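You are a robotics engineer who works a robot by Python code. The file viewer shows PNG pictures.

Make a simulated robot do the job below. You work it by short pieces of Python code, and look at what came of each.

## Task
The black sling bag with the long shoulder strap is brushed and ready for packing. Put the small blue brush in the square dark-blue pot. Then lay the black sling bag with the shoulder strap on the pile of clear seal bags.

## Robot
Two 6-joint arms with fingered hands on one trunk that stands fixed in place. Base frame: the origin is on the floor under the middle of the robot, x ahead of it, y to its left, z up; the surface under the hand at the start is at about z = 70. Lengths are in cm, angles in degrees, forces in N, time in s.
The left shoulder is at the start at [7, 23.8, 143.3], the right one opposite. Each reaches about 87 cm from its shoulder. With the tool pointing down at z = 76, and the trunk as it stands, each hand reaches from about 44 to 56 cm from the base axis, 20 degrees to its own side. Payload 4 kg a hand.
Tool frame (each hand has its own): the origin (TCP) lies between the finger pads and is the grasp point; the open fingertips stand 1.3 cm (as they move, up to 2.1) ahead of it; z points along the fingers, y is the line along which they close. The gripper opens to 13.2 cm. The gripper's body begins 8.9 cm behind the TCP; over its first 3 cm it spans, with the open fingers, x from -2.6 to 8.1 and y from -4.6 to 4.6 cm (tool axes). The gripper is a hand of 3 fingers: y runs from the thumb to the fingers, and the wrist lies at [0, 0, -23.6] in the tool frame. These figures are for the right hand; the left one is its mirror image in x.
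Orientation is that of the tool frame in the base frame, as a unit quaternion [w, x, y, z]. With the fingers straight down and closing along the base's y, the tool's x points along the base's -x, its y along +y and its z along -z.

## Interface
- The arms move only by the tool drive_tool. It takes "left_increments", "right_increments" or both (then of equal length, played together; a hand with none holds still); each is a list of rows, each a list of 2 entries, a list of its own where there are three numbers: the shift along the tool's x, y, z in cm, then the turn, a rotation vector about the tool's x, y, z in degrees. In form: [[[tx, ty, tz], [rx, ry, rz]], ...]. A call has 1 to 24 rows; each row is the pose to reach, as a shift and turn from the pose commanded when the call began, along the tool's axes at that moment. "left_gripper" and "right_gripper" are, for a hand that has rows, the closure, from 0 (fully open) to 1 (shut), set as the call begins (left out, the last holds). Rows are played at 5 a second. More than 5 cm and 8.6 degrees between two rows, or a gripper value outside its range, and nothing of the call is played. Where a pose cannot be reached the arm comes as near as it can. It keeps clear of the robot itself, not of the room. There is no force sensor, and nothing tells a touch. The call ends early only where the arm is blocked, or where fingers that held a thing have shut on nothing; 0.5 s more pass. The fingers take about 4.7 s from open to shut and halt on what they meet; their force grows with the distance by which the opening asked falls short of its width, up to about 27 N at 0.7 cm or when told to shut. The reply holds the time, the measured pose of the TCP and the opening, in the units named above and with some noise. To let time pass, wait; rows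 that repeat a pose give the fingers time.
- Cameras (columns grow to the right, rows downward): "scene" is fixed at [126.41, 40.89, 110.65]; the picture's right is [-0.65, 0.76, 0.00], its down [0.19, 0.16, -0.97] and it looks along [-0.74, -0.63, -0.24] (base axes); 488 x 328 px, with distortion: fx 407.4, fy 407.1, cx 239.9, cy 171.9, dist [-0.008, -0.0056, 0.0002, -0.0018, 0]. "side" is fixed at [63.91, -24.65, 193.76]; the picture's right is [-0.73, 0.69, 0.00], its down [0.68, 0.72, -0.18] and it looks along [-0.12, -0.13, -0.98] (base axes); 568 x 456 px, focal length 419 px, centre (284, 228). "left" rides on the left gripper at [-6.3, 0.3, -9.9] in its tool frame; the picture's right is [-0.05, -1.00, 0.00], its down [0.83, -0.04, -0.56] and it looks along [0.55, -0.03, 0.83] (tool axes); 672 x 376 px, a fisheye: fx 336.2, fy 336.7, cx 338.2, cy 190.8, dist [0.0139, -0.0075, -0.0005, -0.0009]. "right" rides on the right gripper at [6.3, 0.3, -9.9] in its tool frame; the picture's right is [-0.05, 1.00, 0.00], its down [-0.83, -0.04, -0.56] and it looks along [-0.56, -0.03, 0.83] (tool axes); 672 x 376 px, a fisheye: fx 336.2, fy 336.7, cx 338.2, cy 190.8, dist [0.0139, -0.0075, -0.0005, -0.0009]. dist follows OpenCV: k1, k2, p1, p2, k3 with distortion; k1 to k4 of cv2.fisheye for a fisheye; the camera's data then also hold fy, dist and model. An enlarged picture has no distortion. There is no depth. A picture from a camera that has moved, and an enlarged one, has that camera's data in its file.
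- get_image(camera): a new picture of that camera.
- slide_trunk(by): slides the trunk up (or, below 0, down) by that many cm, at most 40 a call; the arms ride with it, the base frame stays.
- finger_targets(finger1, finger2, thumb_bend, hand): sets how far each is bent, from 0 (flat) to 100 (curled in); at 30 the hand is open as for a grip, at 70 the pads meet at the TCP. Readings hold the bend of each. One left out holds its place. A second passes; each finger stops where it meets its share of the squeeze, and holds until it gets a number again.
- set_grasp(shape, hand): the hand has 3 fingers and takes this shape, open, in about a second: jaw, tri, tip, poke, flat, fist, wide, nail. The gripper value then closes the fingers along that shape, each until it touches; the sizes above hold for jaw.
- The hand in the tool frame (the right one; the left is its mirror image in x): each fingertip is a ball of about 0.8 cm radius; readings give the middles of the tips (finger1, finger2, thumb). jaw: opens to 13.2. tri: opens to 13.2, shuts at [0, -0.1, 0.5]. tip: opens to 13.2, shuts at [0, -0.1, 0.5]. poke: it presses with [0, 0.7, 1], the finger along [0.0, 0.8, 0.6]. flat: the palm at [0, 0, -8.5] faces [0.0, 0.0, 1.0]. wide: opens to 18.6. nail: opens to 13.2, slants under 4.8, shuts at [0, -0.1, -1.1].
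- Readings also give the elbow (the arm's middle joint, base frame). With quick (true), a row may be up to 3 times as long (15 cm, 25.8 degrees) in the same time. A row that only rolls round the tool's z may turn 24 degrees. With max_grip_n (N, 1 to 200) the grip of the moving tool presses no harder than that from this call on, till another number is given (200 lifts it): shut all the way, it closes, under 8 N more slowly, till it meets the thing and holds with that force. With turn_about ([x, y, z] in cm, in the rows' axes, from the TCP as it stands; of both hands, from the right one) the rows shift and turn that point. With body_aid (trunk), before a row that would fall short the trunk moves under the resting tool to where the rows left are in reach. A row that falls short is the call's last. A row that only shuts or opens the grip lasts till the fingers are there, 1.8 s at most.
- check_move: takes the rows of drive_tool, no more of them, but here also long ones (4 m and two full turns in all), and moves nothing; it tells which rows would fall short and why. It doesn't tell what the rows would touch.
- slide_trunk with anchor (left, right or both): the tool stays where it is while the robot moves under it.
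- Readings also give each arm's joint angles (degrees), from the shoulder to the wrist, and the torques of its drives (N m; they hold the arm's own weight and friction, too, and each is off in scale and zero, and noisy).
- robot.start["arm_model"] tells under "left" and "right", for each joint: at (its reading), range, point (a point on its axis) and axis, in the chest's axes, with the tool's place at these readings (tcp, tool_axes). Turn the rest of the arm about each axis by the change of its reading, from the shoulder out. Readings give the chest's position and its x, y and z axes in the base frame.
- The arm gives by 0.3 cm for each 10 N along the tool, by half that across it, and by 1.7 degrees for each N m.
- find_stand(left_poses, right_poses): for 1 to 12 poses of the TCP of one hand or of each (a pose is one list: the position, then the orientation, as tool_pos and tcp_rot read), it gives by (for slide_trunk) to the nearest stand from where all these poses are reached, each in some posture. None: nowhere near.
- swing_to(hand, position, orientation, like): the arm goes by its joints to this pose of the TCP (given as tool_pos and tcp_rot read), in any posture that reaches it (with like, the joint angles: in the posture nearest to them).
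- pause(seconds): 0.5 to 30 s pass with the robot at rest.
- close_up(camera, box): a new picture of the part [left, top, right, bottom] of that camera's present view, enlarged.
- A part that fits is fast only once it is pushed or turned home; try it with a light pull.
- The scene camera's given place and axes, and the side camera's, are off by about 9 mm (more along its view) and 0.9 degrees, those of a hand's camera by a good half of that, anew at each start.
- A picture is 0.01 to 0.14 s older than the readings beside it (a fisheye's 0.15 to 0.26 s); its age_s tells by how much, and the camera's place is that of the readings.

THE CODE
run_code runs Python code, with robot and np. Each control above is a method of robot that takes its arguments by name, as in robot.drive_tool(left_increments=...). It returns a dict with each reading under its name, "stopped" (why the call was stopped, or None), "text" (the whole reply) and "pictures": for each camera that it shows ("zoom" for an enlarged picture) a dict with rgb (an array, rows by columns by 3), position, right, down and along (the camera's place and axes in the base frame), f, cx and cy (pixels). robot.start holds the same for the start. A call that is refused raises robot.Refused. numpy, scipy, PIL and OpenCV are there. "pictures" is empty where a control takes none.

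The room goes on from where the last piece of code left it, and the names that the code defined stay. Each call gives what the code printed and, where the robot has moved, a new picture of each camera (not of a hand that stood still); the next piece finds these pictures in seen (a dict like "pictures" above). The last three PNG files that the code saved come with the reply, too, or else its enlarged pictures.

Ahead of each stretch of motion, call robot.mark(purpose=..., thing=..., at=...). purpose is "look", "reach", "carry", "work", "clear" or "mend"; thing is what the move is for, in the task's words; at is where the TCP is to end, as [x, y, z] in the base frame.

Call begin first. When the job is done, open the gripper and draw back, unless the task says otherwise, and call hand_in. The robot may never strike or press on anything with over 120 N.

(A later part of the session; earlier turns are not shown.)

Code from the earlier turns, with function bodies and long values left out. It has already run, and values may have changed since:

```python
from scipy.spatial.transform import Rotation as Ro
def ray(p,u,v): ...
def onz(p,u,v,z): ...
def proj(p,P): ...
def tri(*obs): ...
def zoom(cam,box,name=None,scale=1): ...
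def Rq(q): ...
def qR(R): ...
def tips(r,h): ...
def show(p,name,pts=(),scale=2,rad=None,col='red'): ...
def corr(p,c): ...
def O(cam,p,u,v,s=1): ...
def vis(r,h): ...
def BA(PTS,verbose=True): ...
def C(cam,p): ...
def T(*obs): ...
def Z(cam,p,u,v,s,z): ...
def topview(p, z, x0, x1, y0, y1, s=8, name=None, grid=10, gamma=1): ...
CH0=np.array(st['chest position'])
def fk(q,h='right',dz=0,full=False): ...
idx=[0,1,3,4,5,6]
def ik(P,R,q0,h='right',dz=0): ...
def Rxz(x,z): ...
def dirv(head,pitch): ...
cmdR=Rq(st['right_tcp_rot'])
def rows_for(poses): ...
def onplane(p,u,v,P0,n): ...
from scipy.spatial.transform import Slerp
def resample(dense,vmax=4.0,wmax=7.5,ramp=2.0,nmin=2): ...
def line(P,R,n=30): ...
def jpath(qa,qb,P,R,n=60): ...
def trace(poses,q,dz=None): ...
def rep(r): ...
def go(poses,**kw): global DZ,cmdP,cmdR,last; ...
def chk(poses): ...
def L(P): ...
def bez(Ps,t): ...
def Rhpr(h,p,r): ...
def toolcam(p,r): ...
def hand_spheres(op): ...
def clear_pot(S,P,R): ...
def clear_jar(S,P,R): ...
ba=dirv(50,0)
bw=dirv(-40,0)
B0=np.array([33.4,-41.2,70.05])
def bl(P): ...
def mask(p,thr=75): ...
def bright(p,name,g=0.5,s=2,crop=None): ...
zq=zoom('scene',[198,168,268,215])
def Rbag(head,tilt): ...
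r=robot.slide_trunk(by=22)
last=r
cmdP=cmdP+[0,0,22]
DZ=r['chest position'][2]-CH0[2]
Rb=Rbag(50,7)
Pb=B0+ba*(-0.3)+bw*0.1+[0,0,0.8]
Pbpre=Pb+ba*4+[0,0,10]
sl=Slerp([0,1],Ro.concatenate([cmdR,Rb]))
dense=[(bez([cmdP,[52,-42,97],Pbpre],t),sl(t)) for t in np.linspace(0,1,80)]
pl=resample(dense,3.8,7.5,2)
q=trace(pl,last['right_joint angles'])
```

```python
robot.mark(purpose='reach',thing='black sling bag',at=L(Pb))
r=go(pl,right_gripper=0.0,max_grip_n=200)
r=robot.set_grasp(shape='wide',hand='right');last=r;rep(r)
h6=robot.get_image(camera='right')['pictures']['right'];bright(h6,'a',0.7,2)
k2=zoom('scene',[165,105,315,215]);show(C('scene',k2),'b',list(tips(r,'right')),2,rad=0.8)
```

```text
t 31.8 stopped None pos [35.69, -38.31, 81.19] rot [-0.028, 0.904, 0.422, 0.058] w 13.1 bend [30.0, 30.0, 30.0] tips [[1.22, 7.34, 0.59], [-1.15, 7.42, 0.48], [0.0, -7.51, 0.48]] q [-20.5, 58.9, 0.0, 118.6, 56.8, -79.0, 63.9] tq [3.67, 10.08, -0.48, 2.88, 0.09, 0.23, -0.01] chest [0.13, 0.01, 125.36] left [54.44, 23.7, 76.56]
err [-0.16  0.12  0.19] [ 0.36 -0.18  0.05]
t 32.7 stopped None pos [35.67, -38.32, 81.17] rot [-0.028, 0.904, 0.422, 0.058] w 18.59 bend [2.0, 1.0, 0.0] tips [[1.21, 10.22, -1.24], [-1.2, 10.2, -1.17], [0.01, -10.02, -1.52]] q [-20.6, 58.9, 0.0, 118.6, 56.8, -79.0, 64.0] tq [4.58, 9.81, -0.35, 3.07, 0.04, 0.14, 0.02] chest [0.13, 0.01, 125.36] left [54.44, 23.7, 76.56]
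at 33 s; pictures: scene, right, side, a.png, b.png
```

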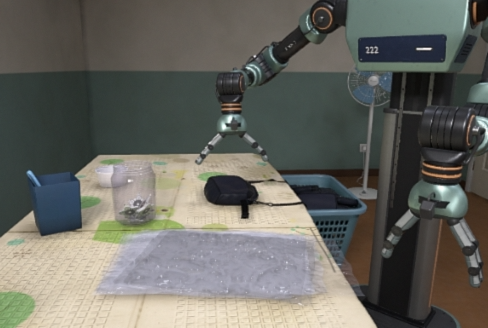

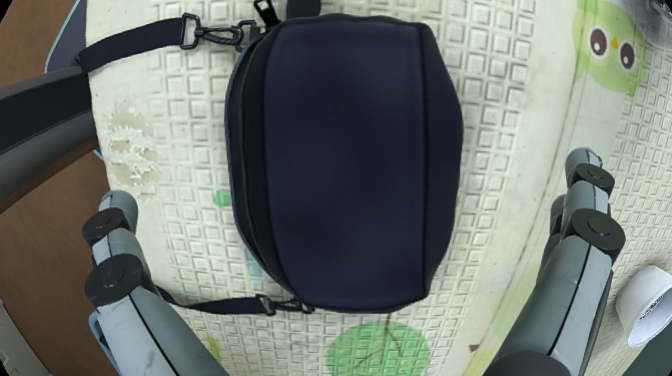

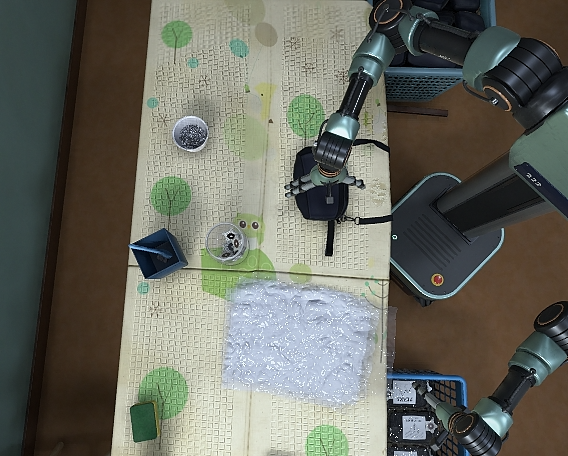

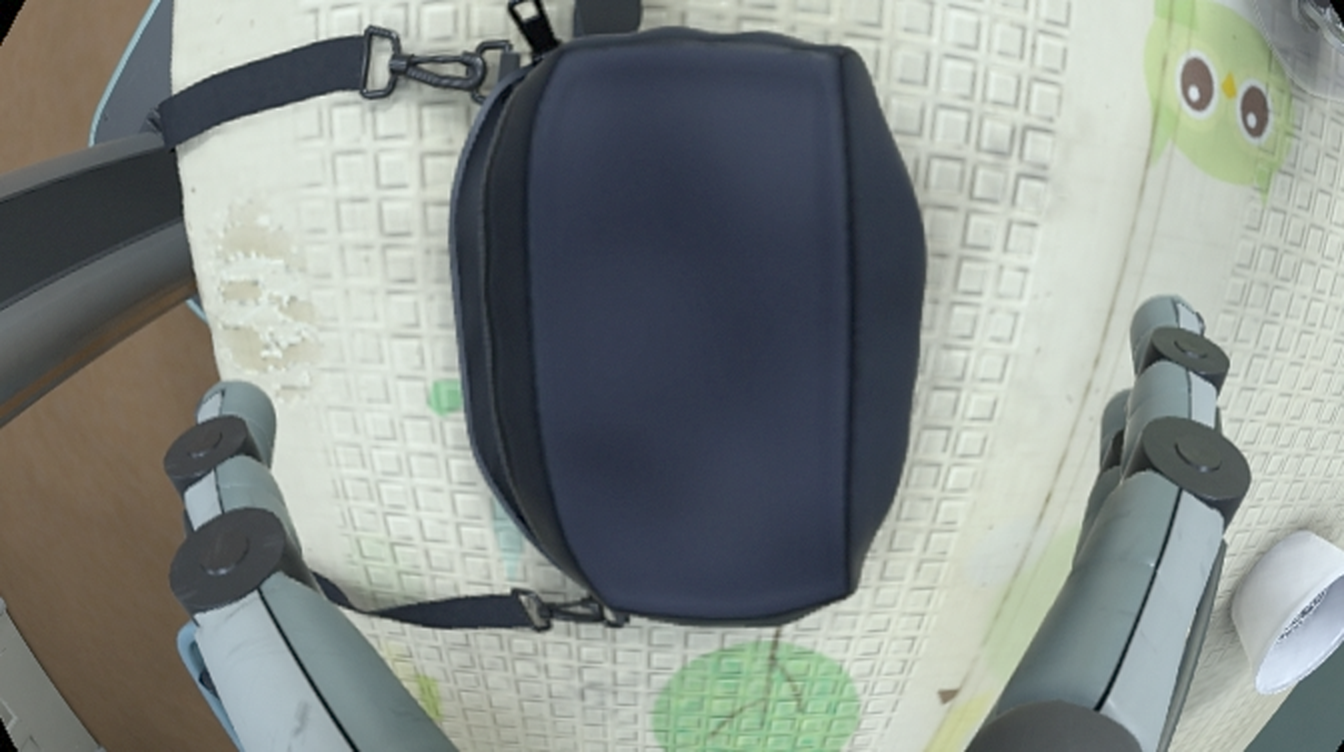

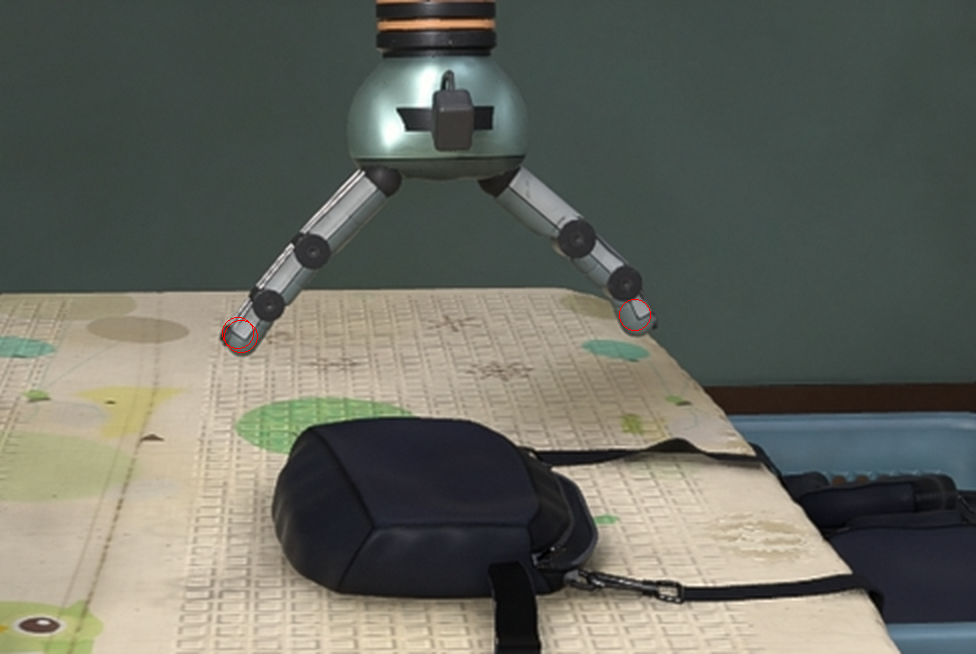

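```python
for uv in [(880,115),(905,175),(922,230),(926,280),(920,350),(910,430),(893,505),(868,555),(850,595),(700,622),(600,600),(530,540),(490,490),(470,440),(458,360),(450,280),(450,210),(460,155),(490,98),(600,34),(760,36),(852,48)]:
    print(uv,bl(Z('right',h6,*uv,2,71.9))[:2])
zz=C('scene',zq)
for uv in [(80,310),(95,235),(130,160),(845,375),(810,270),(786,350)]: print(uv,bl(onplane(zz,uv[0]/2,uv[1]/2,B0+ba*0,ba)),bl(onplane(zz,uv[0]/2,uv[1]/2,B0+ba*4,ba)))
Pn=np.array(last['right_tool_pos'])
for uv,x in [((312,250),2.35),((268,304),2.25),((575,238),1.2),((624,283),1.1)]:
    print(Rb.inv().apply(onplane(C('scene',k2),uv[0]/2,uv[1]/2,Pn+Rb.apply([x,0,0]),Rb.apply([1,0,0]))-Pn))
```

```text
(880, 115) [7.78 5.99]
(905, 175) [5.89 6.86]
(922, 230) [4.08 7.53]
(926, 280) [2.37 7.8 ]
(920, 350) [-0.18  7.82]
(910, 430) [-3.39  7.8 ]
(893, 505) [-6.8   7.54]
(868, 555) [-9.31  6.8 ]
(850, 595) [-11.56   6.26]
(700, 622) [-12.68  -0.26]
(600, 600) [-11.18  -4.47]
(530, 540) [-7.8  -6.94]
(490, 490) [-5.32 -8.12]
(470, 440) [-3.06 -8.47]
(458, 360) [ 0.18 -8.29]
(450, 280) [ 3.09 -8.05]
(450, 210) [ 5.45 -7.67]
(460, 155) [ 7.18 -7.09]
(490, 98) [ 8.86 -5.91]
(600, 34) [10.47 -2.39]
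(760, 36) [10.18  2.32]
(852, 48) [9.84 5.1 ]
(80, 310) [0.   8.38 2.12] [4.   8.69 3.36]
(95, 235) [0.   8.01 3.86] [4.   8.34 5.04]
(130, 160) [0.   7.2  5.56] [4.   7.56 6.69]
(845, 375) [-0.   -9.19 -0.26] [ 4.   -8.29  1.06]
(810, 270) [-0.   -8.32  2.3 ] [ 4.   -7.46  3.54]
(786, 350) [ 0.   -7.79  0.41] [ 4.   -6.94  1.71]
[ 2.35  6.72 -5.47]
[ 2.25  8.93 -2.88]
[ 1.2  -6.66 -5.64]
[ 1.1  -9.19 -3.29]
at 33 s; pictures: none, as the robot has not moved
```

```python
Pb=B0+ba*(-0.8)+bw*(-0.15);Pb[2]=70.88
robot.mark(purpose='reach',thing='black sling bag',at=L(Pb))
r=go(resample(line(Pb,Rb),2.4))
k2=zoom('scene',[180,140,290,214]);bright(k2,'a',0.7,2)
h7=robot.get_image(camera='right')['pictures']['right'];bright(h7,'b',0.7,2)
```

```text
t 34.6 stopped None pos [32.45, -41.52, 70.82] rot [-0.028, 0.904, 0.422, 0.058] w 18.52 bend [1.0, 3.0, 0.0] tips [[1.21, 10.22, -1.24], [-1.15, 10.08, -1.22], [-0.05, -10.23, -1.58]] q [-24.7, 47.7, 0.0, 104.5, 48.8, -69.8, 49.7] tq [2.34, 9.53, -0.51, 4.0, -0.01, 0.05, 0.09] chest [0.11, 0.01, 125.36] left [54.44, 23.7, 76.56]
err [-0.32  0.2  -0.06] [ 0.36 -0.18  0.05]
at 35 s; pictures: scene, right, side, a.png, b.png
```

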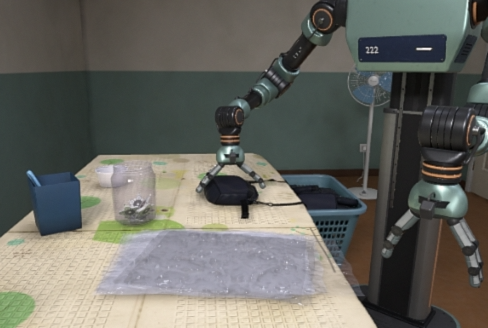

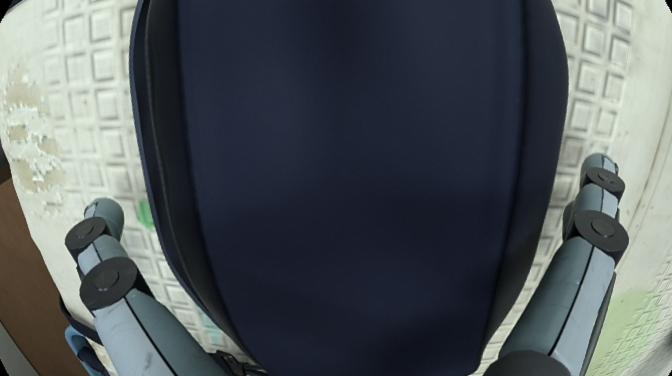

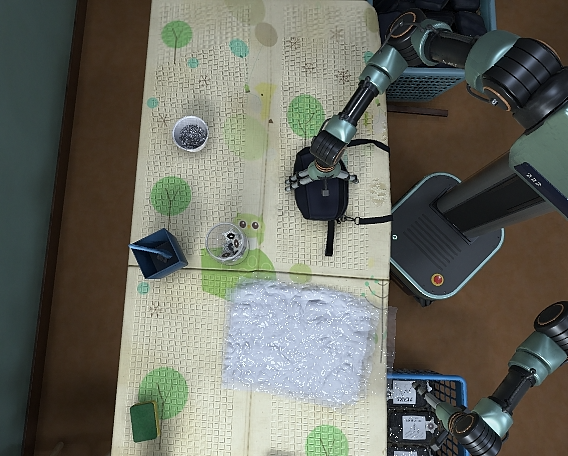

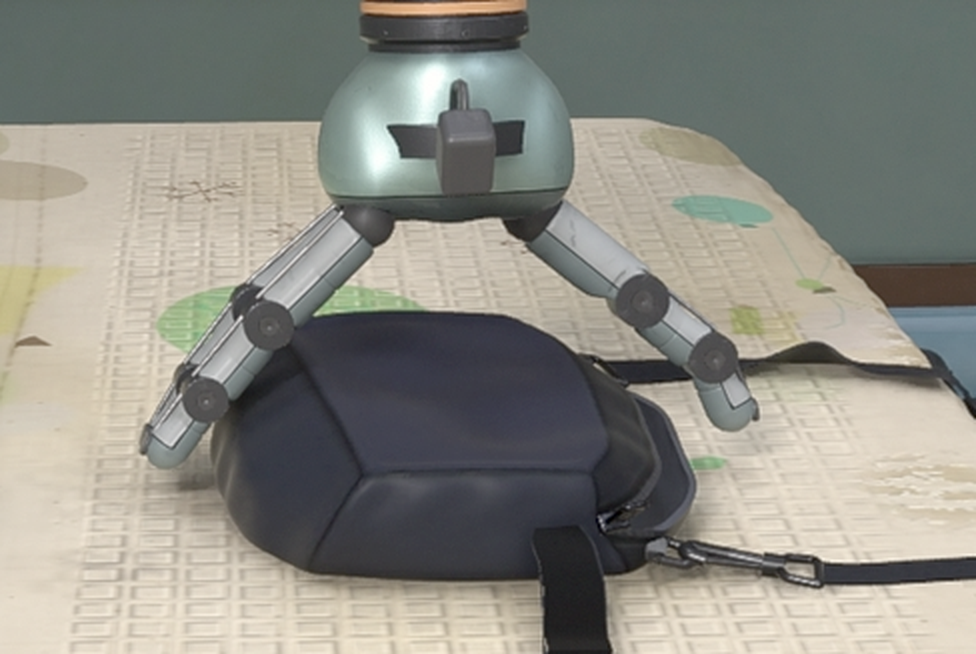

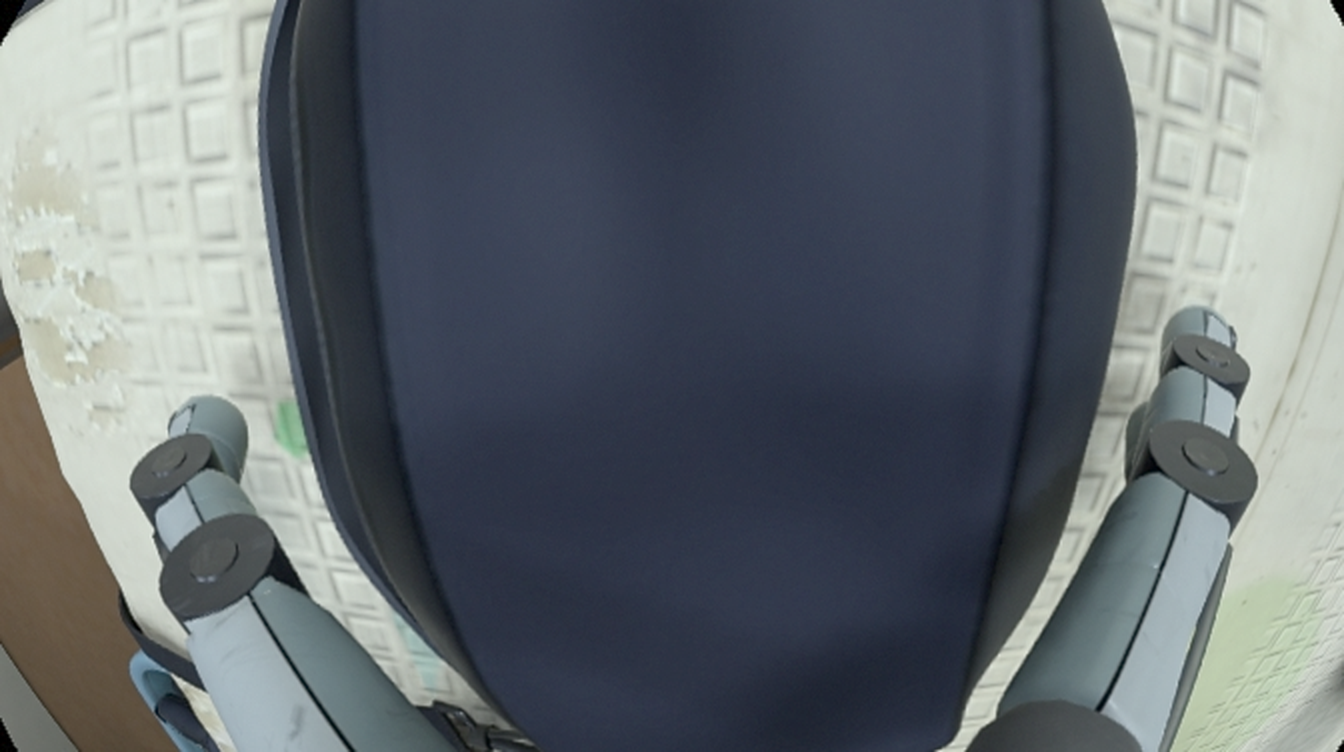

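```python
r=go([(cmdP+[0,0,0.03*i],cmdR) for i in range(1,7)],right_gripper=0.3,max_grip_n=20)
k2=zoom('scene',[180,140,290,214]);bright(k2,'a',0.7,2)
h8=robot.get_image(camera='right');rep(h8) if 'right_tool_pos' in h8 else None;h8=h8['pictures']['right'];bright(h8,'b',0.7,2)
```

```text
t 37.1 stopped None pos [32.69, -41.57, 71.29] rot [-0.025, 0.905, 0.421, 0.06] w 12.53 bend [32.0, 31.0, 32.0] tips [[1.18, 7.1, 0.51], [-1.25, 7.35, 0.47], [-0.12, -7.35, 0.34]] q [-25.0, 48.5, 0.0, 105.3, 49.1, -69.5, 50.3] tq [1.93, 8.91, -0.53, 2.37, 0.05, -0.08, 0.08] chest [0.07, -0.0, 125.23] left [54.45, 23.74, 76.56]
err [-0.08  0.15  0.23] [ 0.15 -0.52 -0.12]
at 37 s; pictures: scene, right, side, a.png, b.png
```

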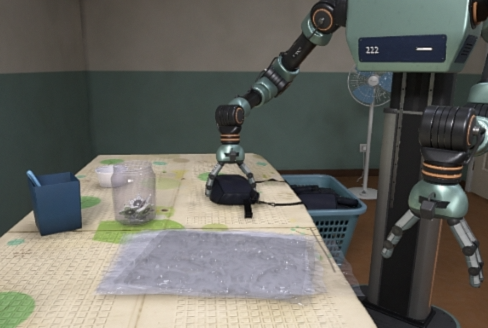

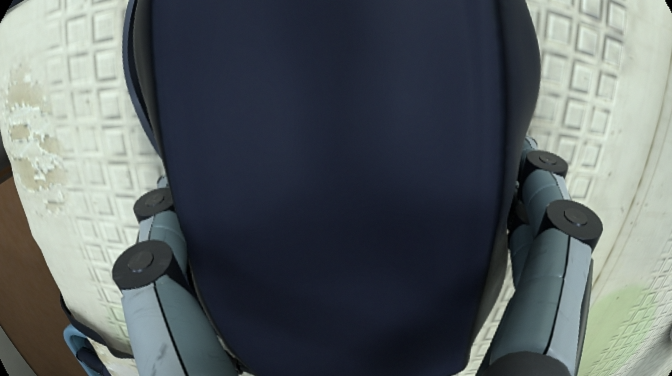

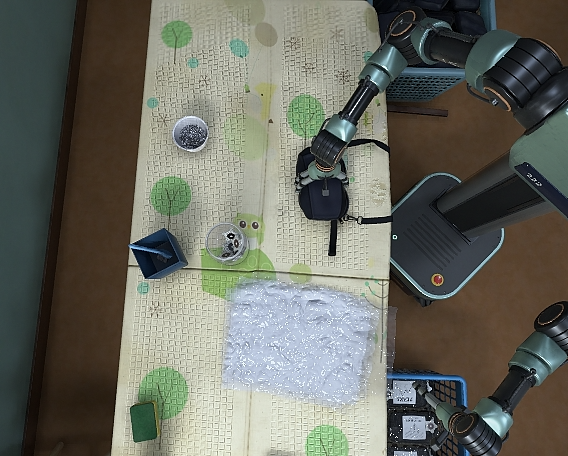

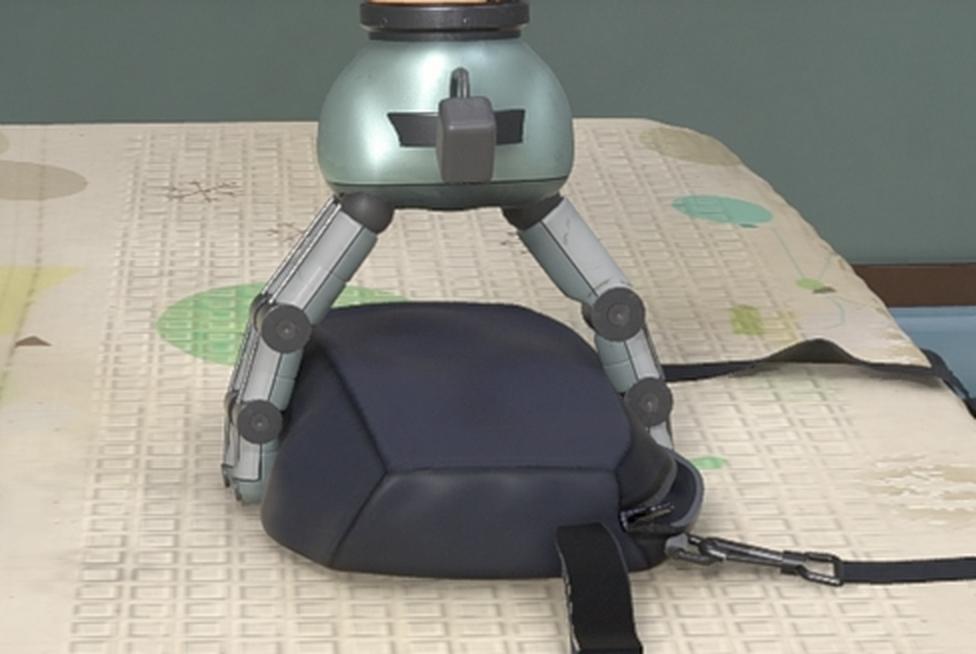

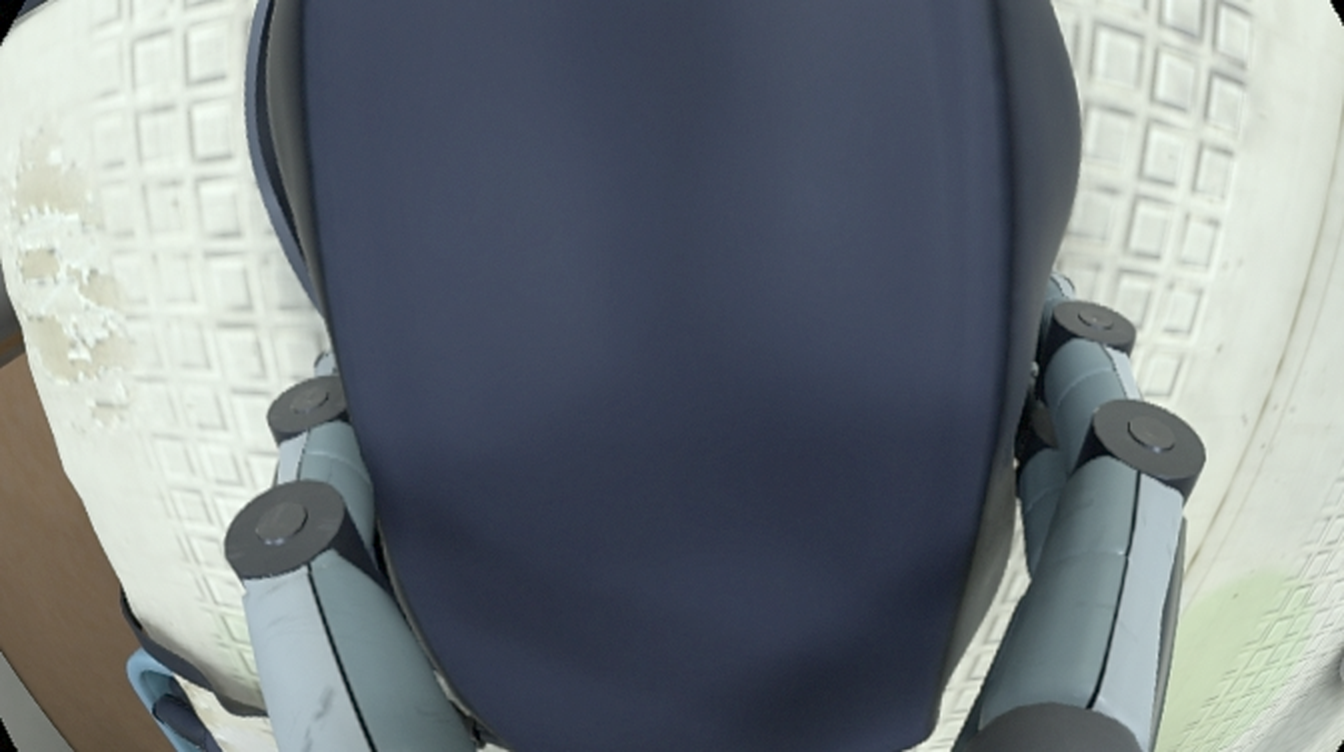

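```python
P0=cmdP.copy()
pl=[(P0+[0,0,z],Rb) for z in (0.15,0.3,0.45,0.8,1.6)]+[(P0+[0,0,z]+dirv(42,0)*s,Rb) for z,s in ((3,0.2),(4.8,0.8),(6.7,1.7),(8.3,2.7),(9.2,3.3))]
trace(pl,last['right_joint angles']);c=robot.check_move(right_increments=rows_for(pl));print(c['text'])
if 'every row' in c['text']:
    robot.mark(purpose='carry',thing='black sling bag',at=[71.0,-15.0,72.5])
    r=go(pl,right_gripper=0.41,max_grip_n=16)
    k2=zoom('scene',[170,115,330,225]);bright(k2,'a',0.7,2)
```

```text
[ 32.77 -41.72  71.21] z [ 0.08  0.09 -0.99] [-24.  48. 104.  49. -71.  50.] 0.0 elb [  1. -48. 104.]
[ 32.77 -41.72  71.36] z [ 0.08  0.09 -0.99] [-24.  48. 105.  49. -71.  50.] 0.0 elb [  1. -48. 105.]
[ 32.77 -41.72  71.51] z [ 0.08  0.09 -0.99] [-24.  49. 105.  49. -71.  50.] 0.0 elb [  1. -48. 105.]
[ 32.77 -41.72  71.86] z [ 0.08  0.09 -0.99] [-25.  49. 105.  50. -70.  51.] 0.0 elb [  1. -48. 105.]
[ 32.77 -41.72  72.66] z [ 0.08  0.09 -0.99] [-25.  51. 107.  51. -70.  52.] 0.0 elb [  1. -49. 106.]
[ 32.92 -41.58  74.06] z [ 0.08  0.09 -0.99] [-26.  54. 109.  53. -70.  55.] 0.0 elb [  1. -50. 107.]
[ 33.37 -41.18  75.86] z [ 0.08  0.09 -0.99] [-26.  57. 112.  55. -71.  57.] 0.0 elb [  2. -51. 108.]
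[ 34.03 -40.58  77.76] z [ 0.08  0.09 -0.99] [-25.  60. 114.  57. -72.  60.] 0.0 elb [  3. -52. 109.]
[ 34.78 -39.91  79.36] z [ 0.08  0.09 -0.99] [-23.  61. 116.  58. -74.  62.] 0.0 elb [  4. -52. 110.]
[ 35.22 -39.51  80.26] z [ 0.08  0.09 -0.99] [-22.  61. 117.  58. -76.  63.] 0.0 elb [  4. -52. 110.]
every row is in reach
right fingertips at the last pose, as now bent (base frame): [[41.4, -43.0, 79.9], [39.9, -44.9, 79.7], [29.4, -34.5, 79.9]]
t 39.9 stopped None pos [34.97, -39.39, 80.33] rot [-0.028, 0.905, 0.421, 0.057] w 8.95 bend [43.0, 43.0, 43.0] tips [[1.14, 5.41, 0.5], [-1.29, 5.31, 0.6], [-0.01, -5.4, 0.38]] q [-23.5, 62.4, 0.0, 117.6, 58.6, -74.4, 63.9] tq [4.93, 9.86, -0.38, 3.08, 0.14, 0.08, 0.06] chest [0.28, -0.14, 125.4] left [54.44, 23.69, 76.57]
err [-0.25  0.12  0.07] [ 0.31 -0.06 -0.1 ]
at 40 s; pictures: scene, right, side, a.png
```

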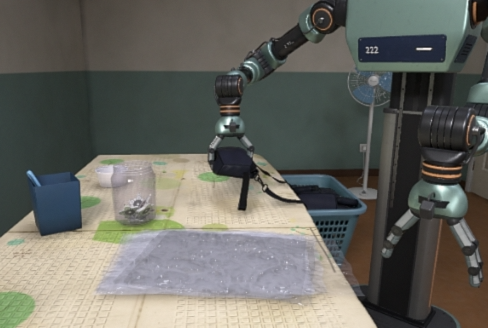

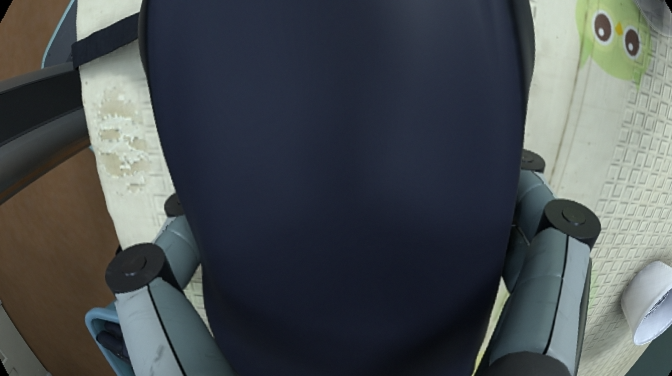

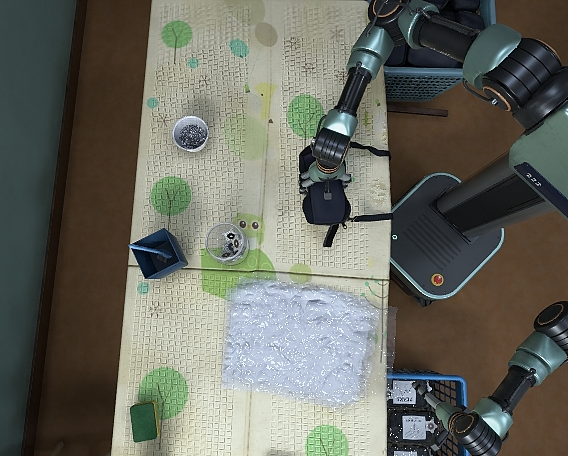

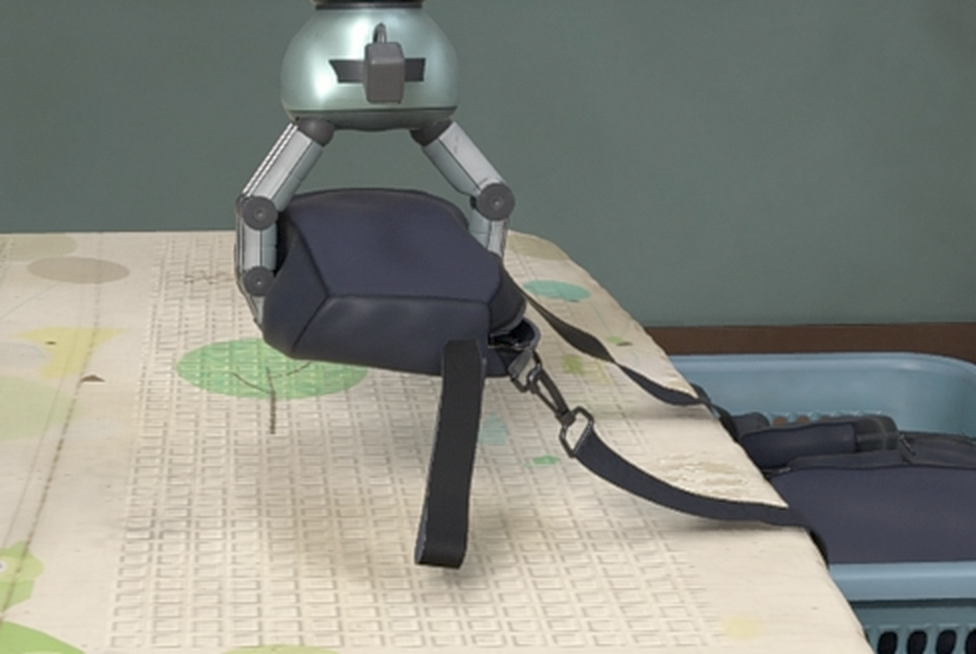

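```python
qn=np.array(last['right_joint angles'])
for z in (100,104,108):
  for hd,Tt in ((39,22),(39,30),(39,36),(25,30)):
    q,e=ik(np.array([65,-7,z]),Rbag(hd,Tt),[50,-10,0,80,10,-105,55],dz=DZ);print(z,hd,Tt,q[idx].round(0),round(e,2),fk(q,dz=DZ,full=True)[2][3].round(0))
for dz in (-28,-30,-33):
  for P in ([71.5,-16.5,72.3],[72.5,-16.5,72.3]):
    for Tt in (8,12):
      q,e=ik(np.array(P),Rbag(39,Tt),[50,-10,0,40,10,-85,55],dz=dz);print(dz,P,Tt,q[idx].round(0),round(e,2))
# pile height from the low left camera and the scene camera
hp=zoom('left',[560,60,672,300],'a',1.5)
ks=zoom('side',[270,120,400,260],'b',2)
print('front corner',T(O('scene',k2,327,297,2),O('side',seen['side'],310,221)))
```

```text
100 39 22 [  45.  -16.   80.   -1. -107.   60.] 0.0 [ 31. -15. 106.]
100 39 30 [  40.  -15.   88.    4. -103.   60.] 0.0 [ 29. -16. 104.]
100 39 36 [ 36. -14.  93.   8. -98.  59.] 0.0 [ 28. -16. 102.]
100 25 30 [  37.  -20.   91.   -7. -100.   70.] 0.0 [ 28. -13. 103.]
104 39 22 [  49.  -16.   81.   -0. -112.   62.] 0.0 [ 32. -15. 108.]
104 39 30 [  44.  -15.   89.    4. -107.   61.] 0.0 [ 31. -15. 105.]
104 39 36 [  40.  -14.   94.    8. -103.   61.] 0.0 [ 29. -16. 104.]
104 25 30 [  42.  -20.   91.   -8. -105.   71.] 0.0 [ 29. -13. 105.]
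108 39 22 [  54.  -16.   80.    1. -115.   63.] 0.33 [ 34. -15. 110.]
108 39 30 [  49.  -15.   88.    5. -112.   63.] 0.0 [ 32. -15. 107.]
108 39 36 [  45.  -14.   94.    9. -108.   63.] 0.0 [ 31. -16. 105.]
108 25 30 [  47.  -20.   91.   -7. -110.   72.] 0.0 [ 31. -13. 107.]
-28 [71.5, -16.5, 72.3] 8 [ 67.  -5.  11.   3. -70.  54.] 1.05
-28 [71.5, -16.5, 72.3] 12 [ 66.  -4.  11.   6. -68.  53.] 0.09
-28 [72.5, -16.5, 72.3] 8 [ 67.  -5.  11.   3. -69.  54.] 1.82
-28 [72.5, -16.5, 72.3] 12 [ 67.  -4.  11.   6. -67.  53.] 0.87
-30 [71.5, -16.5, 72.3] 8 [ 69.  -5.  11.   3. -72.  55.] 0.58
-30 [71.5, -16.5, 72.3] 12 [ 61.  -4.  25.   5. -76.  53.] 0.0
-30 [72.5, -16.5, 72.3] 8 [ 69.  -5.  11.   3. -72.  54.] 1.36
-30 [72.5, -16.5, 72.3] 12 [ 68.  -4.  11.   6. -69.  53.] 0.38
-33 [71.5, -16.5, 72.3] 8 [ 69.  -5.  15.   3. -78.  55.] 0.0
-33 [71.5, -16.5, 72.3] 12 [ 59.  -4.  34.   5. -83.  54.] 0.0
-33 [72.5, -16.5, 72.3] 8 [ 71.  -5.  11.   3. -75.  55.] 0.75
-33 [72.5, -16.5, 72.3] 12 [ 66.  -4.  22.   6. -78.  54.] 0.0
front corner (array([ 44.7 , -34.44,  83.13]), [0.43, 0.43])
at 42 s; pictures: a.png, b.png
```

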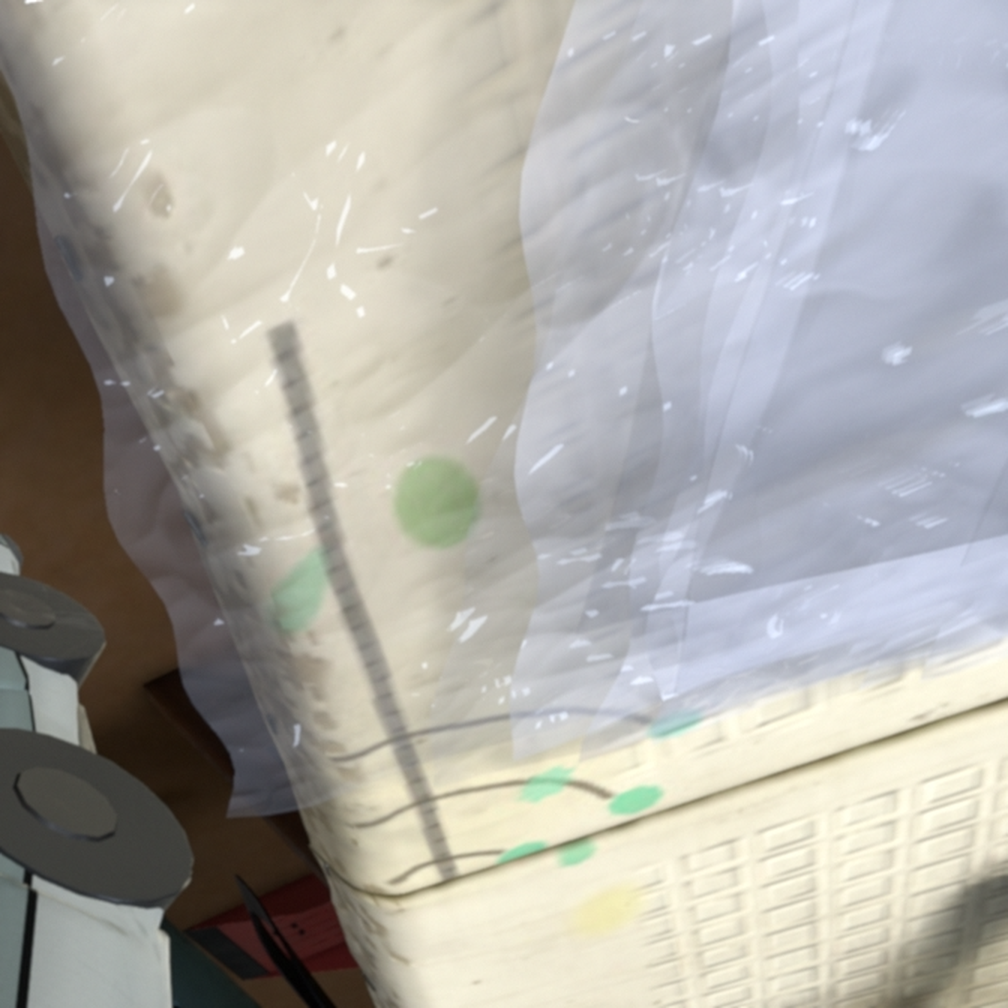

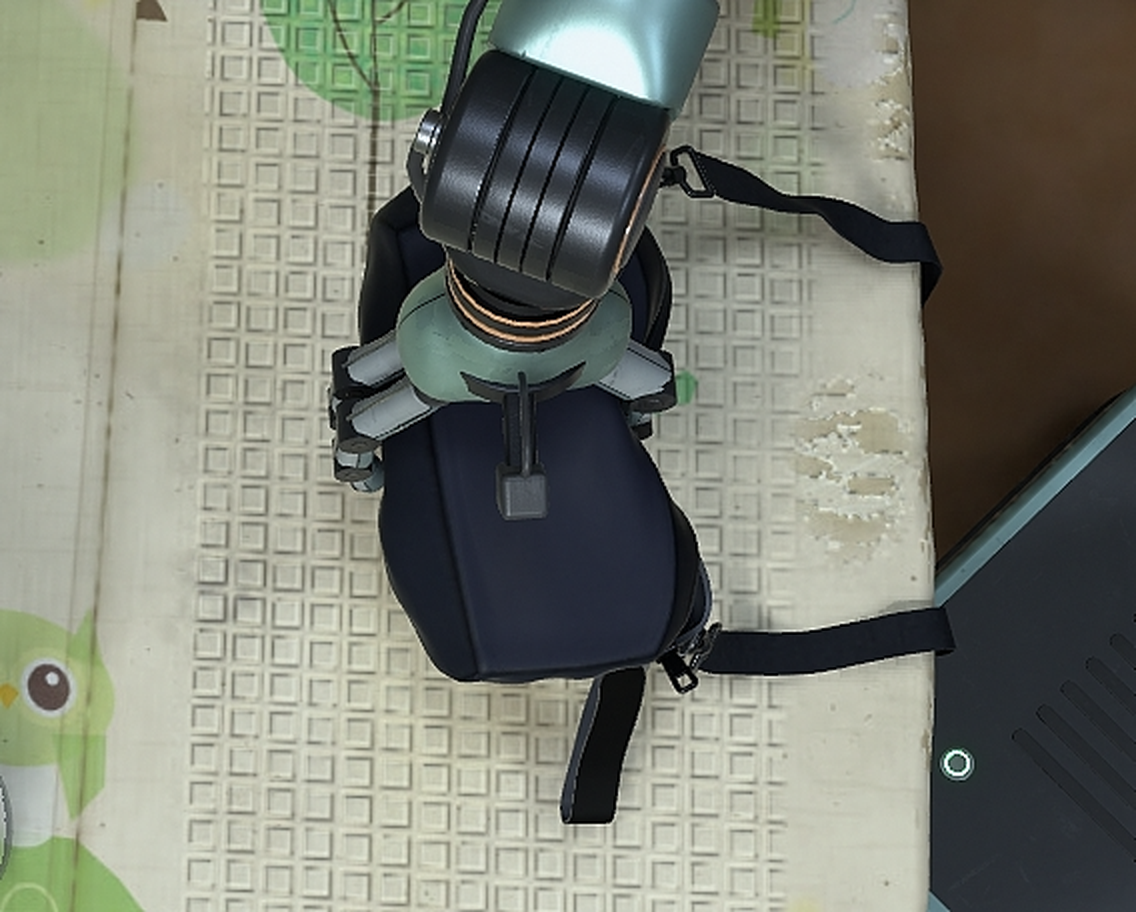

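```python
H=np.array([65,-7.5,106.])
dense=[]
for t in np.linspace(0,1,100):
    P=bez([cmdP,[41,-31.5,91],[50,-21,106],H],t);u=(P[2]-cmdP[2])/(H[2]-cmdP[2])
    dense.append((P,Rbag(50-11*min(1,t*1.5),7+25*u**1.5)))
pl=resample(dense,2.8,6,3);q=trace(pl,qn);chk(pl)
```

```text
[ 35.53 -39.08  80.84] z [ 0.08  0.09 -0.99] [-21.  60. 117.  57. -78.  63.] 0.0 elb [  4. -51. 109.]
[ 36.16 -38.22  81.99] z [ 0.08  0.1  -0.99] [-19.  59. 118.  57. -81.  65.] 0.0 elb [  4. -51. 109.]
[ 37.12 -36.94  83.71] z [ 0.1   0.11 -0.99] [-15.  57. 120.  57. -84.  67.] 0.0 elb [  5. -51. 108.]
[ 38.27 -35.45  85.7 ] z [ 0.11  0.12 -0.99] [-11.  54. 122.  57. -89.  69.] 0.0 elb [  6. -50. 107.]
[ 39.47 -33.94  87.65] z [ 0.13  0.14 -0.98] [ -7.  51. 123.  56. -94.  70.] 0.0 elb [  7. -49. 105.]
[ 40.7  -32.42  89.57] z [ 0.15  0.15 -0.98] [ -3.  47. 124.  56. -98.  72.] 0.0 elb [  9. -47. 104.]
[ 41.98 -30.88  91.44] z [ 0.17  0.17 -0.97] [   2.   43.  125.   54. -103.   73.] 0.0 elb [ 11. -46. 102.]
[ 43.32 -29.31  93.25] z [ 0.2   0.19 -0.96] [   6.   38.  125.   52. -107.   74.] 0.0 elb [ 13. -44. 101.]
[ 44.72 -27.72  94.99] z [ 0.22  0.21 -0.95] [  10.   33.  125.   49. -112.   74.] 0.0 elb [ 15. -41. 100.]
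[ 46.17 -26.09  96.64] z [ 0.25  0.23 -0.94] [  14.   28.  125.   46. -115.   74.] 0.05 elb [ 17. -39.  99.]
[ 47.69 -24.43  98.21] z [ 0.28  0.24 -0.93] [  17.   25.  124.   45. -115.   75.] 0.77 elb [ 18. -37.  98.]
[ 49.28 -22.74  99.67] z [ 0.3   0.26 -0.92] [  19.   22.  123.   43. -115.   74.] 1.44 elb [ 20. -36.  98.]
[ 50.93 -21.01 101.01] z [ 0.33  0.27 -0.91] [  22.   17.  122.   39. -115.   73.] 2.02 elb [ 21. -33.  98.]
[ 52.65 -19.25 102.22] z [ 0.35  0.28 -0.89] [  24.   12.  120.   35. -115.   71.] 2.41 elb [ 23. -31.  98.]
[ 54.44 -17.46 103.28] z [ 0.37  0.3  -0.88] [  27.    6.  116.   29. -115.   68.] 2.52 elb [ 24. -27.  99.]
[ 56.28 -15.65 104.18] z [ 0.38  0.31 -0.87] [  31.    0.  113.   22. -115.   66.] 2.26 elb [ 26. -24.  99.]
[ 58.18 -13.81 104.91] z [ 0.39  0.32 -0.86] [  34.   -5.  108.   17. -115.   64.] 1.6 elb [ 27. -21. 101.]
[ 60.13 -11.97 105.45] z [ 0.4   0.33 -0.86] [  38.   -8.  104.   12. -115.   63.] 0.59 elb [ 29. -19. 102.]
[ 62.12 -10.12 105.81] z [ 0.41  0.33 -0.85] [  41.  -11.   99.    9. -113.   62.] 0.0 elb [ 30. -18. 104.]
[ 63.61  -8.76 105.96] z [ 0.41  0.33 -0.85] [  43.  -13.   95.    8. -111.   62.] 0.0 elb [ 31. -17. 105.]
[ 64.57  -7.89 106.  ] z [ 0.41  0.33 -0.85] [  44.  -14.   92.    7. -109.   62.] 0.0 elb [ 31. -16. 105.]
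[ 65.   -7.5 106. ] z [ 0.41  0.33 -0.85] [  45.  -14.   91.    7. -109.   62.] 0.0 elb [ 31. -16. 106.]
22 right hand would fall short: row 11, 12, 13, 14, 15, 16, 17, 18, 19, 20, 21, 22 (row 11: joint 5 at its end (1 is at the shoulder); short by 2.0 cm and 1.0 degrees; another posture of the arm reaches the last pose; with body_aid the robot looks for a place from which the rows are in reach)
right fingertips at the last pose, as now bent (base frame): [[69.1, -10.6, 106.3], [67.6, -11.9, 105.0], [61.5, -2.9, 105.7]]
at 42 s; pictures: scene, side
```

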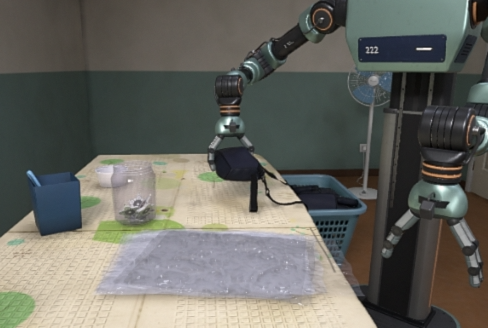

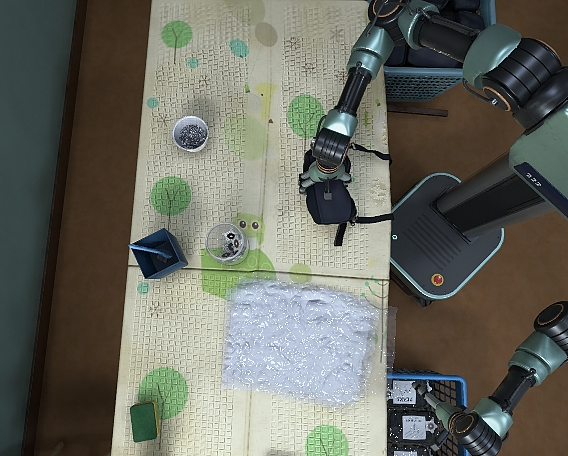

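```python
k4=zoom('scene',[170,115,330,225]);bright(k4,'a',0.7,2)
ks2=zoom('side',[270,120,400,260],'b',2)
g=robot.get_image(camera='right');print(g['text']);bright(g['pictures']['right'],'c',0.7,1.5)
```

```text
taken
at 42 s; pictures: a.png, b.png, c.png
```

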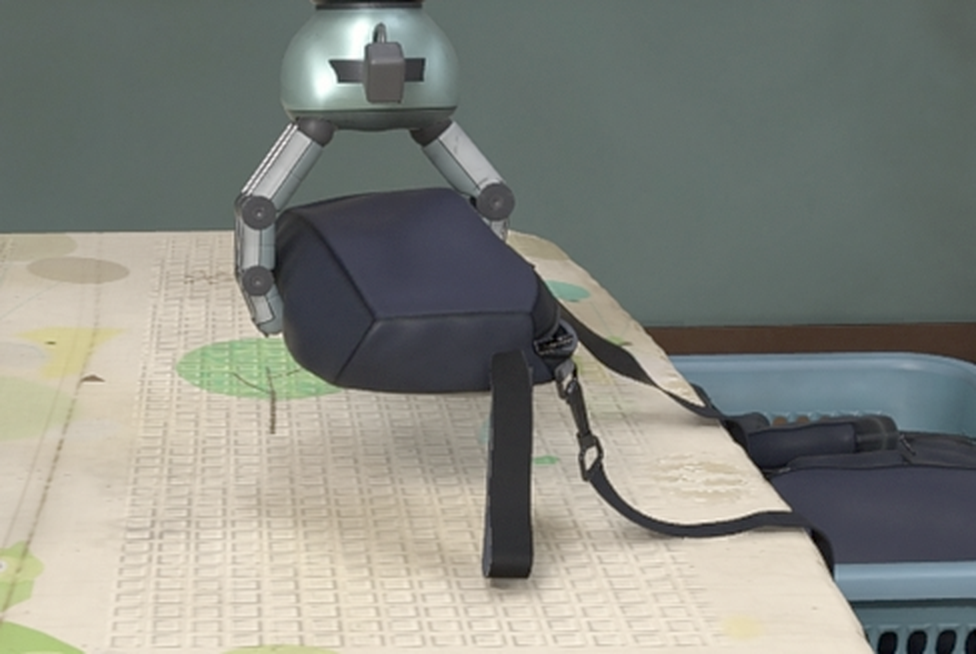

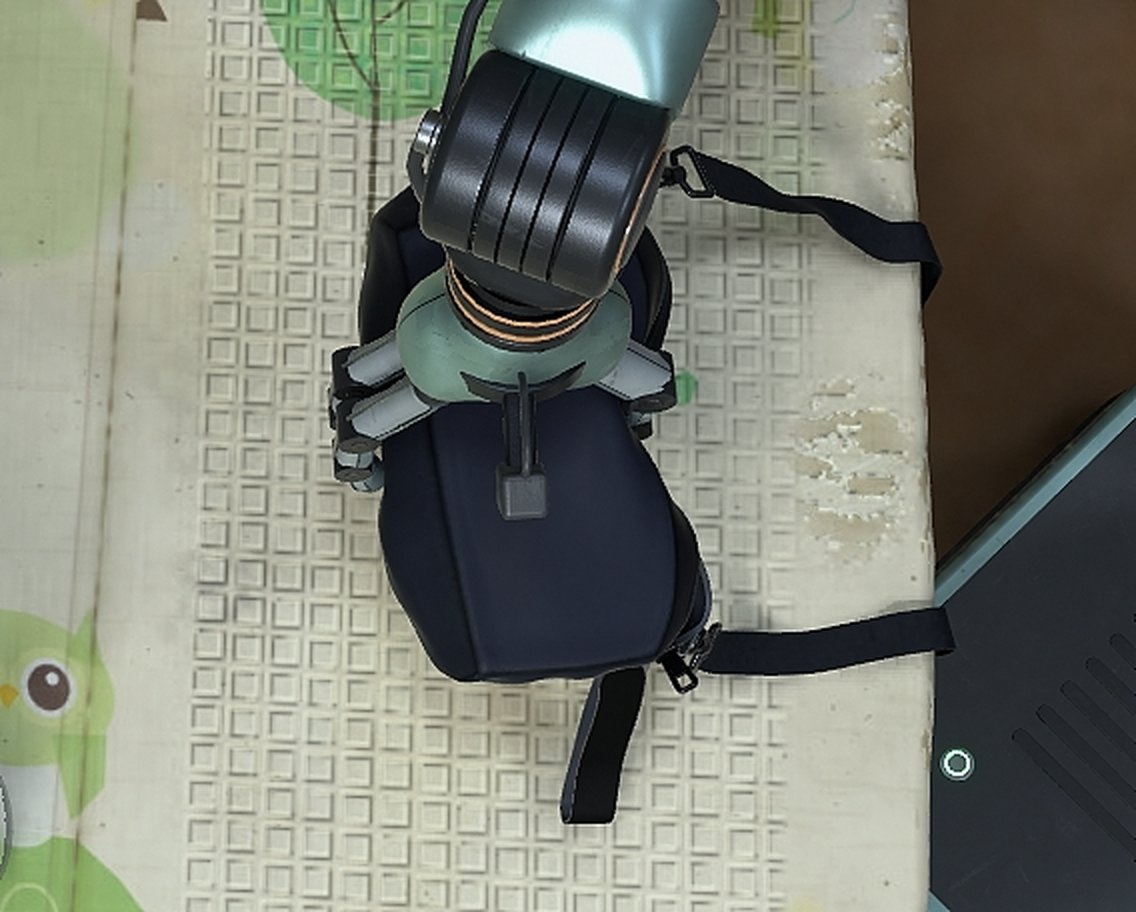

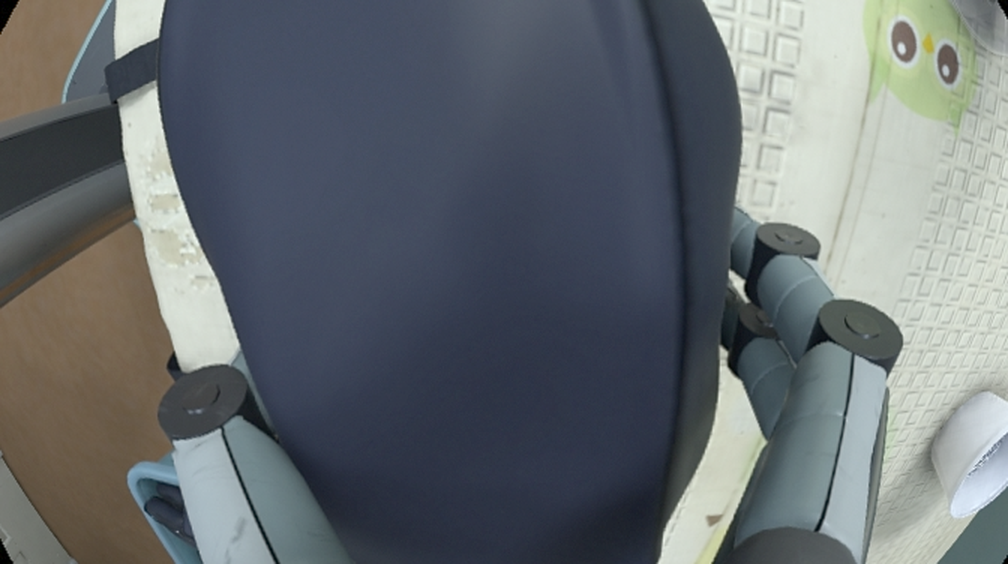

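```python
dense=[]
for t in np.linspace(0,1,100):
    P=bez([cmdP,[44,-34,89],[57,-23,103],H],t);u=(P[2]-cmdP[2])/(H[2]-cmdP[2])
    dense.append((P,Rbag(50-11*min(1,t*1.5),7+25*u**1.2)))
pl=resample(dense,2.6,6,3);q=trace(pl,qn);chk(pl)
```

```text
[ 35.7  -39.21  80.73] z [ 0.08  0.1  -0.99] [-21.  59. 117.  57. -78.  63.] 0.0 elb [  4. -51. 109.]
[ 36.64 -38.6   81.68] z [ 0.09  0.1  -0.99] [-18.  58. 117.  57. -81.  63.] 0.0 elb [  5. -51. 108.]
[ 38.04 -37.65  83.09] z [ 0.1   0.11 -0.99] [-14.  55. 117.  57. -84.  64.] 0.0 elb [  5. -50. 107.]
[ 39.65 -36.5   84.72] z [ 0.12  0.13 -0.98] [ -9.  52. 118.  56. -89.  65.] 0.0 elb [  7. -49. 105.]
[ 41.25 -35.3   86.34] z [ 0.14  0.14 -0.98] [ -5.  48. 118.  55. -93.  65.] 0.0 elb [  8. -48. 104.]
[ 42.84 -34.05  87.93] z [ 0.16  0.16 -0.97] [ -0.  45. 118.  54. -97.  66.] 0.0 elb [ 10. -46. 103.]
[ 44.41 -32.76  89.5 ] z [ 0.18  0.17 -0.97] [   4.   41.  118.   52. -101.   66.] 0.0 elb [ 12. -45. 101.]
[ 45.97 -31.42  91.04] z [ 0.2   0.19 -0.96] [   8.   37.  117.   50. -105.   67.] 0.0 elb [ 14. -43. 100.]
[ 47.52 -30.03  92.55] z [ 0.22  0.2  -0.95] [  12.   33.  117.   47. -108.   67.] 0.0 elb [ 15. -41. 100.]
[ 49.05 -28.58  94.02] z [ 0.24  0.22 -0.95] [  16.   28.  116.   44. -111.   67.] 0.0 elb [ 17. -39.  99.]
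[ 50.57 -27.08  95.44] z [ 0.26  0.23 -0.94] [  19.   24.  115.   41. -113.   67.] 0.0 elb [ 19. -37.  99.]
[ 52.08 -25.52  96.82] z [ 0.28  0.24 -0.93] [  22.   20.  114.   38. -115.   67.] 0.0 elb [ 21. -35.  99.]
[ 53.57 -23.9   98.14] z [ 0.3   0.25 -0.92] [  25.   16.  113.   35. -115.   67.] 0.37 elb [ 23. -33.  99.]
[ 55.04 -22.21  99.41] z [ 0.32  0.26 -0.91] [  27.   13.  111.   32. -115.   66.] 0.68 elb [ 24. -31.  99.]
[ 56.5  -20.46 100.61] z [ 0.34  0.27 -0.9 ] [  30.    9.  109.   28. -115.   65.] 0.83 elb [ 25. -29.  99.]
[ 57.92 -18.64 101.73] z [ 0.35  0.29 -0.89] [  33.    4.  107.   24. -115.   64.] 0.8 elb [ 27. -26. 100.]
[ 59.32 -16.75 102.76] z [ 0.37  0.3  -0.88] [  35.    0.  104.   20. -115.   63.] 0.55 elb [ 28. -24. 101.]
[ 60.68 -14.78 103.7 ] z [ 0.38  0.31 -0.87] [  38.   -3.  102.   16. -115.   63.] 0.08 elb [ 29. -22. 102.]
[ 62.01 -12.74 104.52] z [ 0.39  0.32 -0.86] [  40.   -7.   99.   13. -114.   62.] 0.0 elb [ 30. -20. 103.]
[ 63.28 -10.63 105.23] z [ 0.4   0.33 -0.86] [  42.  -10.   96.   10. -112.   62.] 0.0 elb [ 30. -18. 104.]
[ 64.19  -9.02 105.67] z [ 0.41  0.33 -0.85] [  44.  -12.   93.    8. -110.   62.] 0.0 elb [ 31. -17. 105.]
[ 64.75  -7.97 105.9 ] z [ 0.41  0.33 -0.85] [  45.  -13.   91.    7. -109.   62.] 0.0 elb [ 31. -16. 105.]
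[ 65.   -7.5 106. ] z [ 0.41  0.33 -0.85] [  45.  -14.   91.    7. -109.   62.] 0.0 elb [ 31. -16. 106.]
23 right hand would fall short: row 13, 14, 15, 16, 17, 18 (row 13: joint 5 at its end (1 is at the shoulder); short by 1.0 cm and 0.0 degrees; another posture of the arm reaches the last pose; with body_aid the robot looks for a place from which the rows are in reach)
right fingertips at the last pose, as now bent (base frame): [[69.1, -10.6, 106.3], [67.6, -11.9, 105.0], [61.5, -2.9, 105.7]]
at 42 s; pictures: scene, side
```

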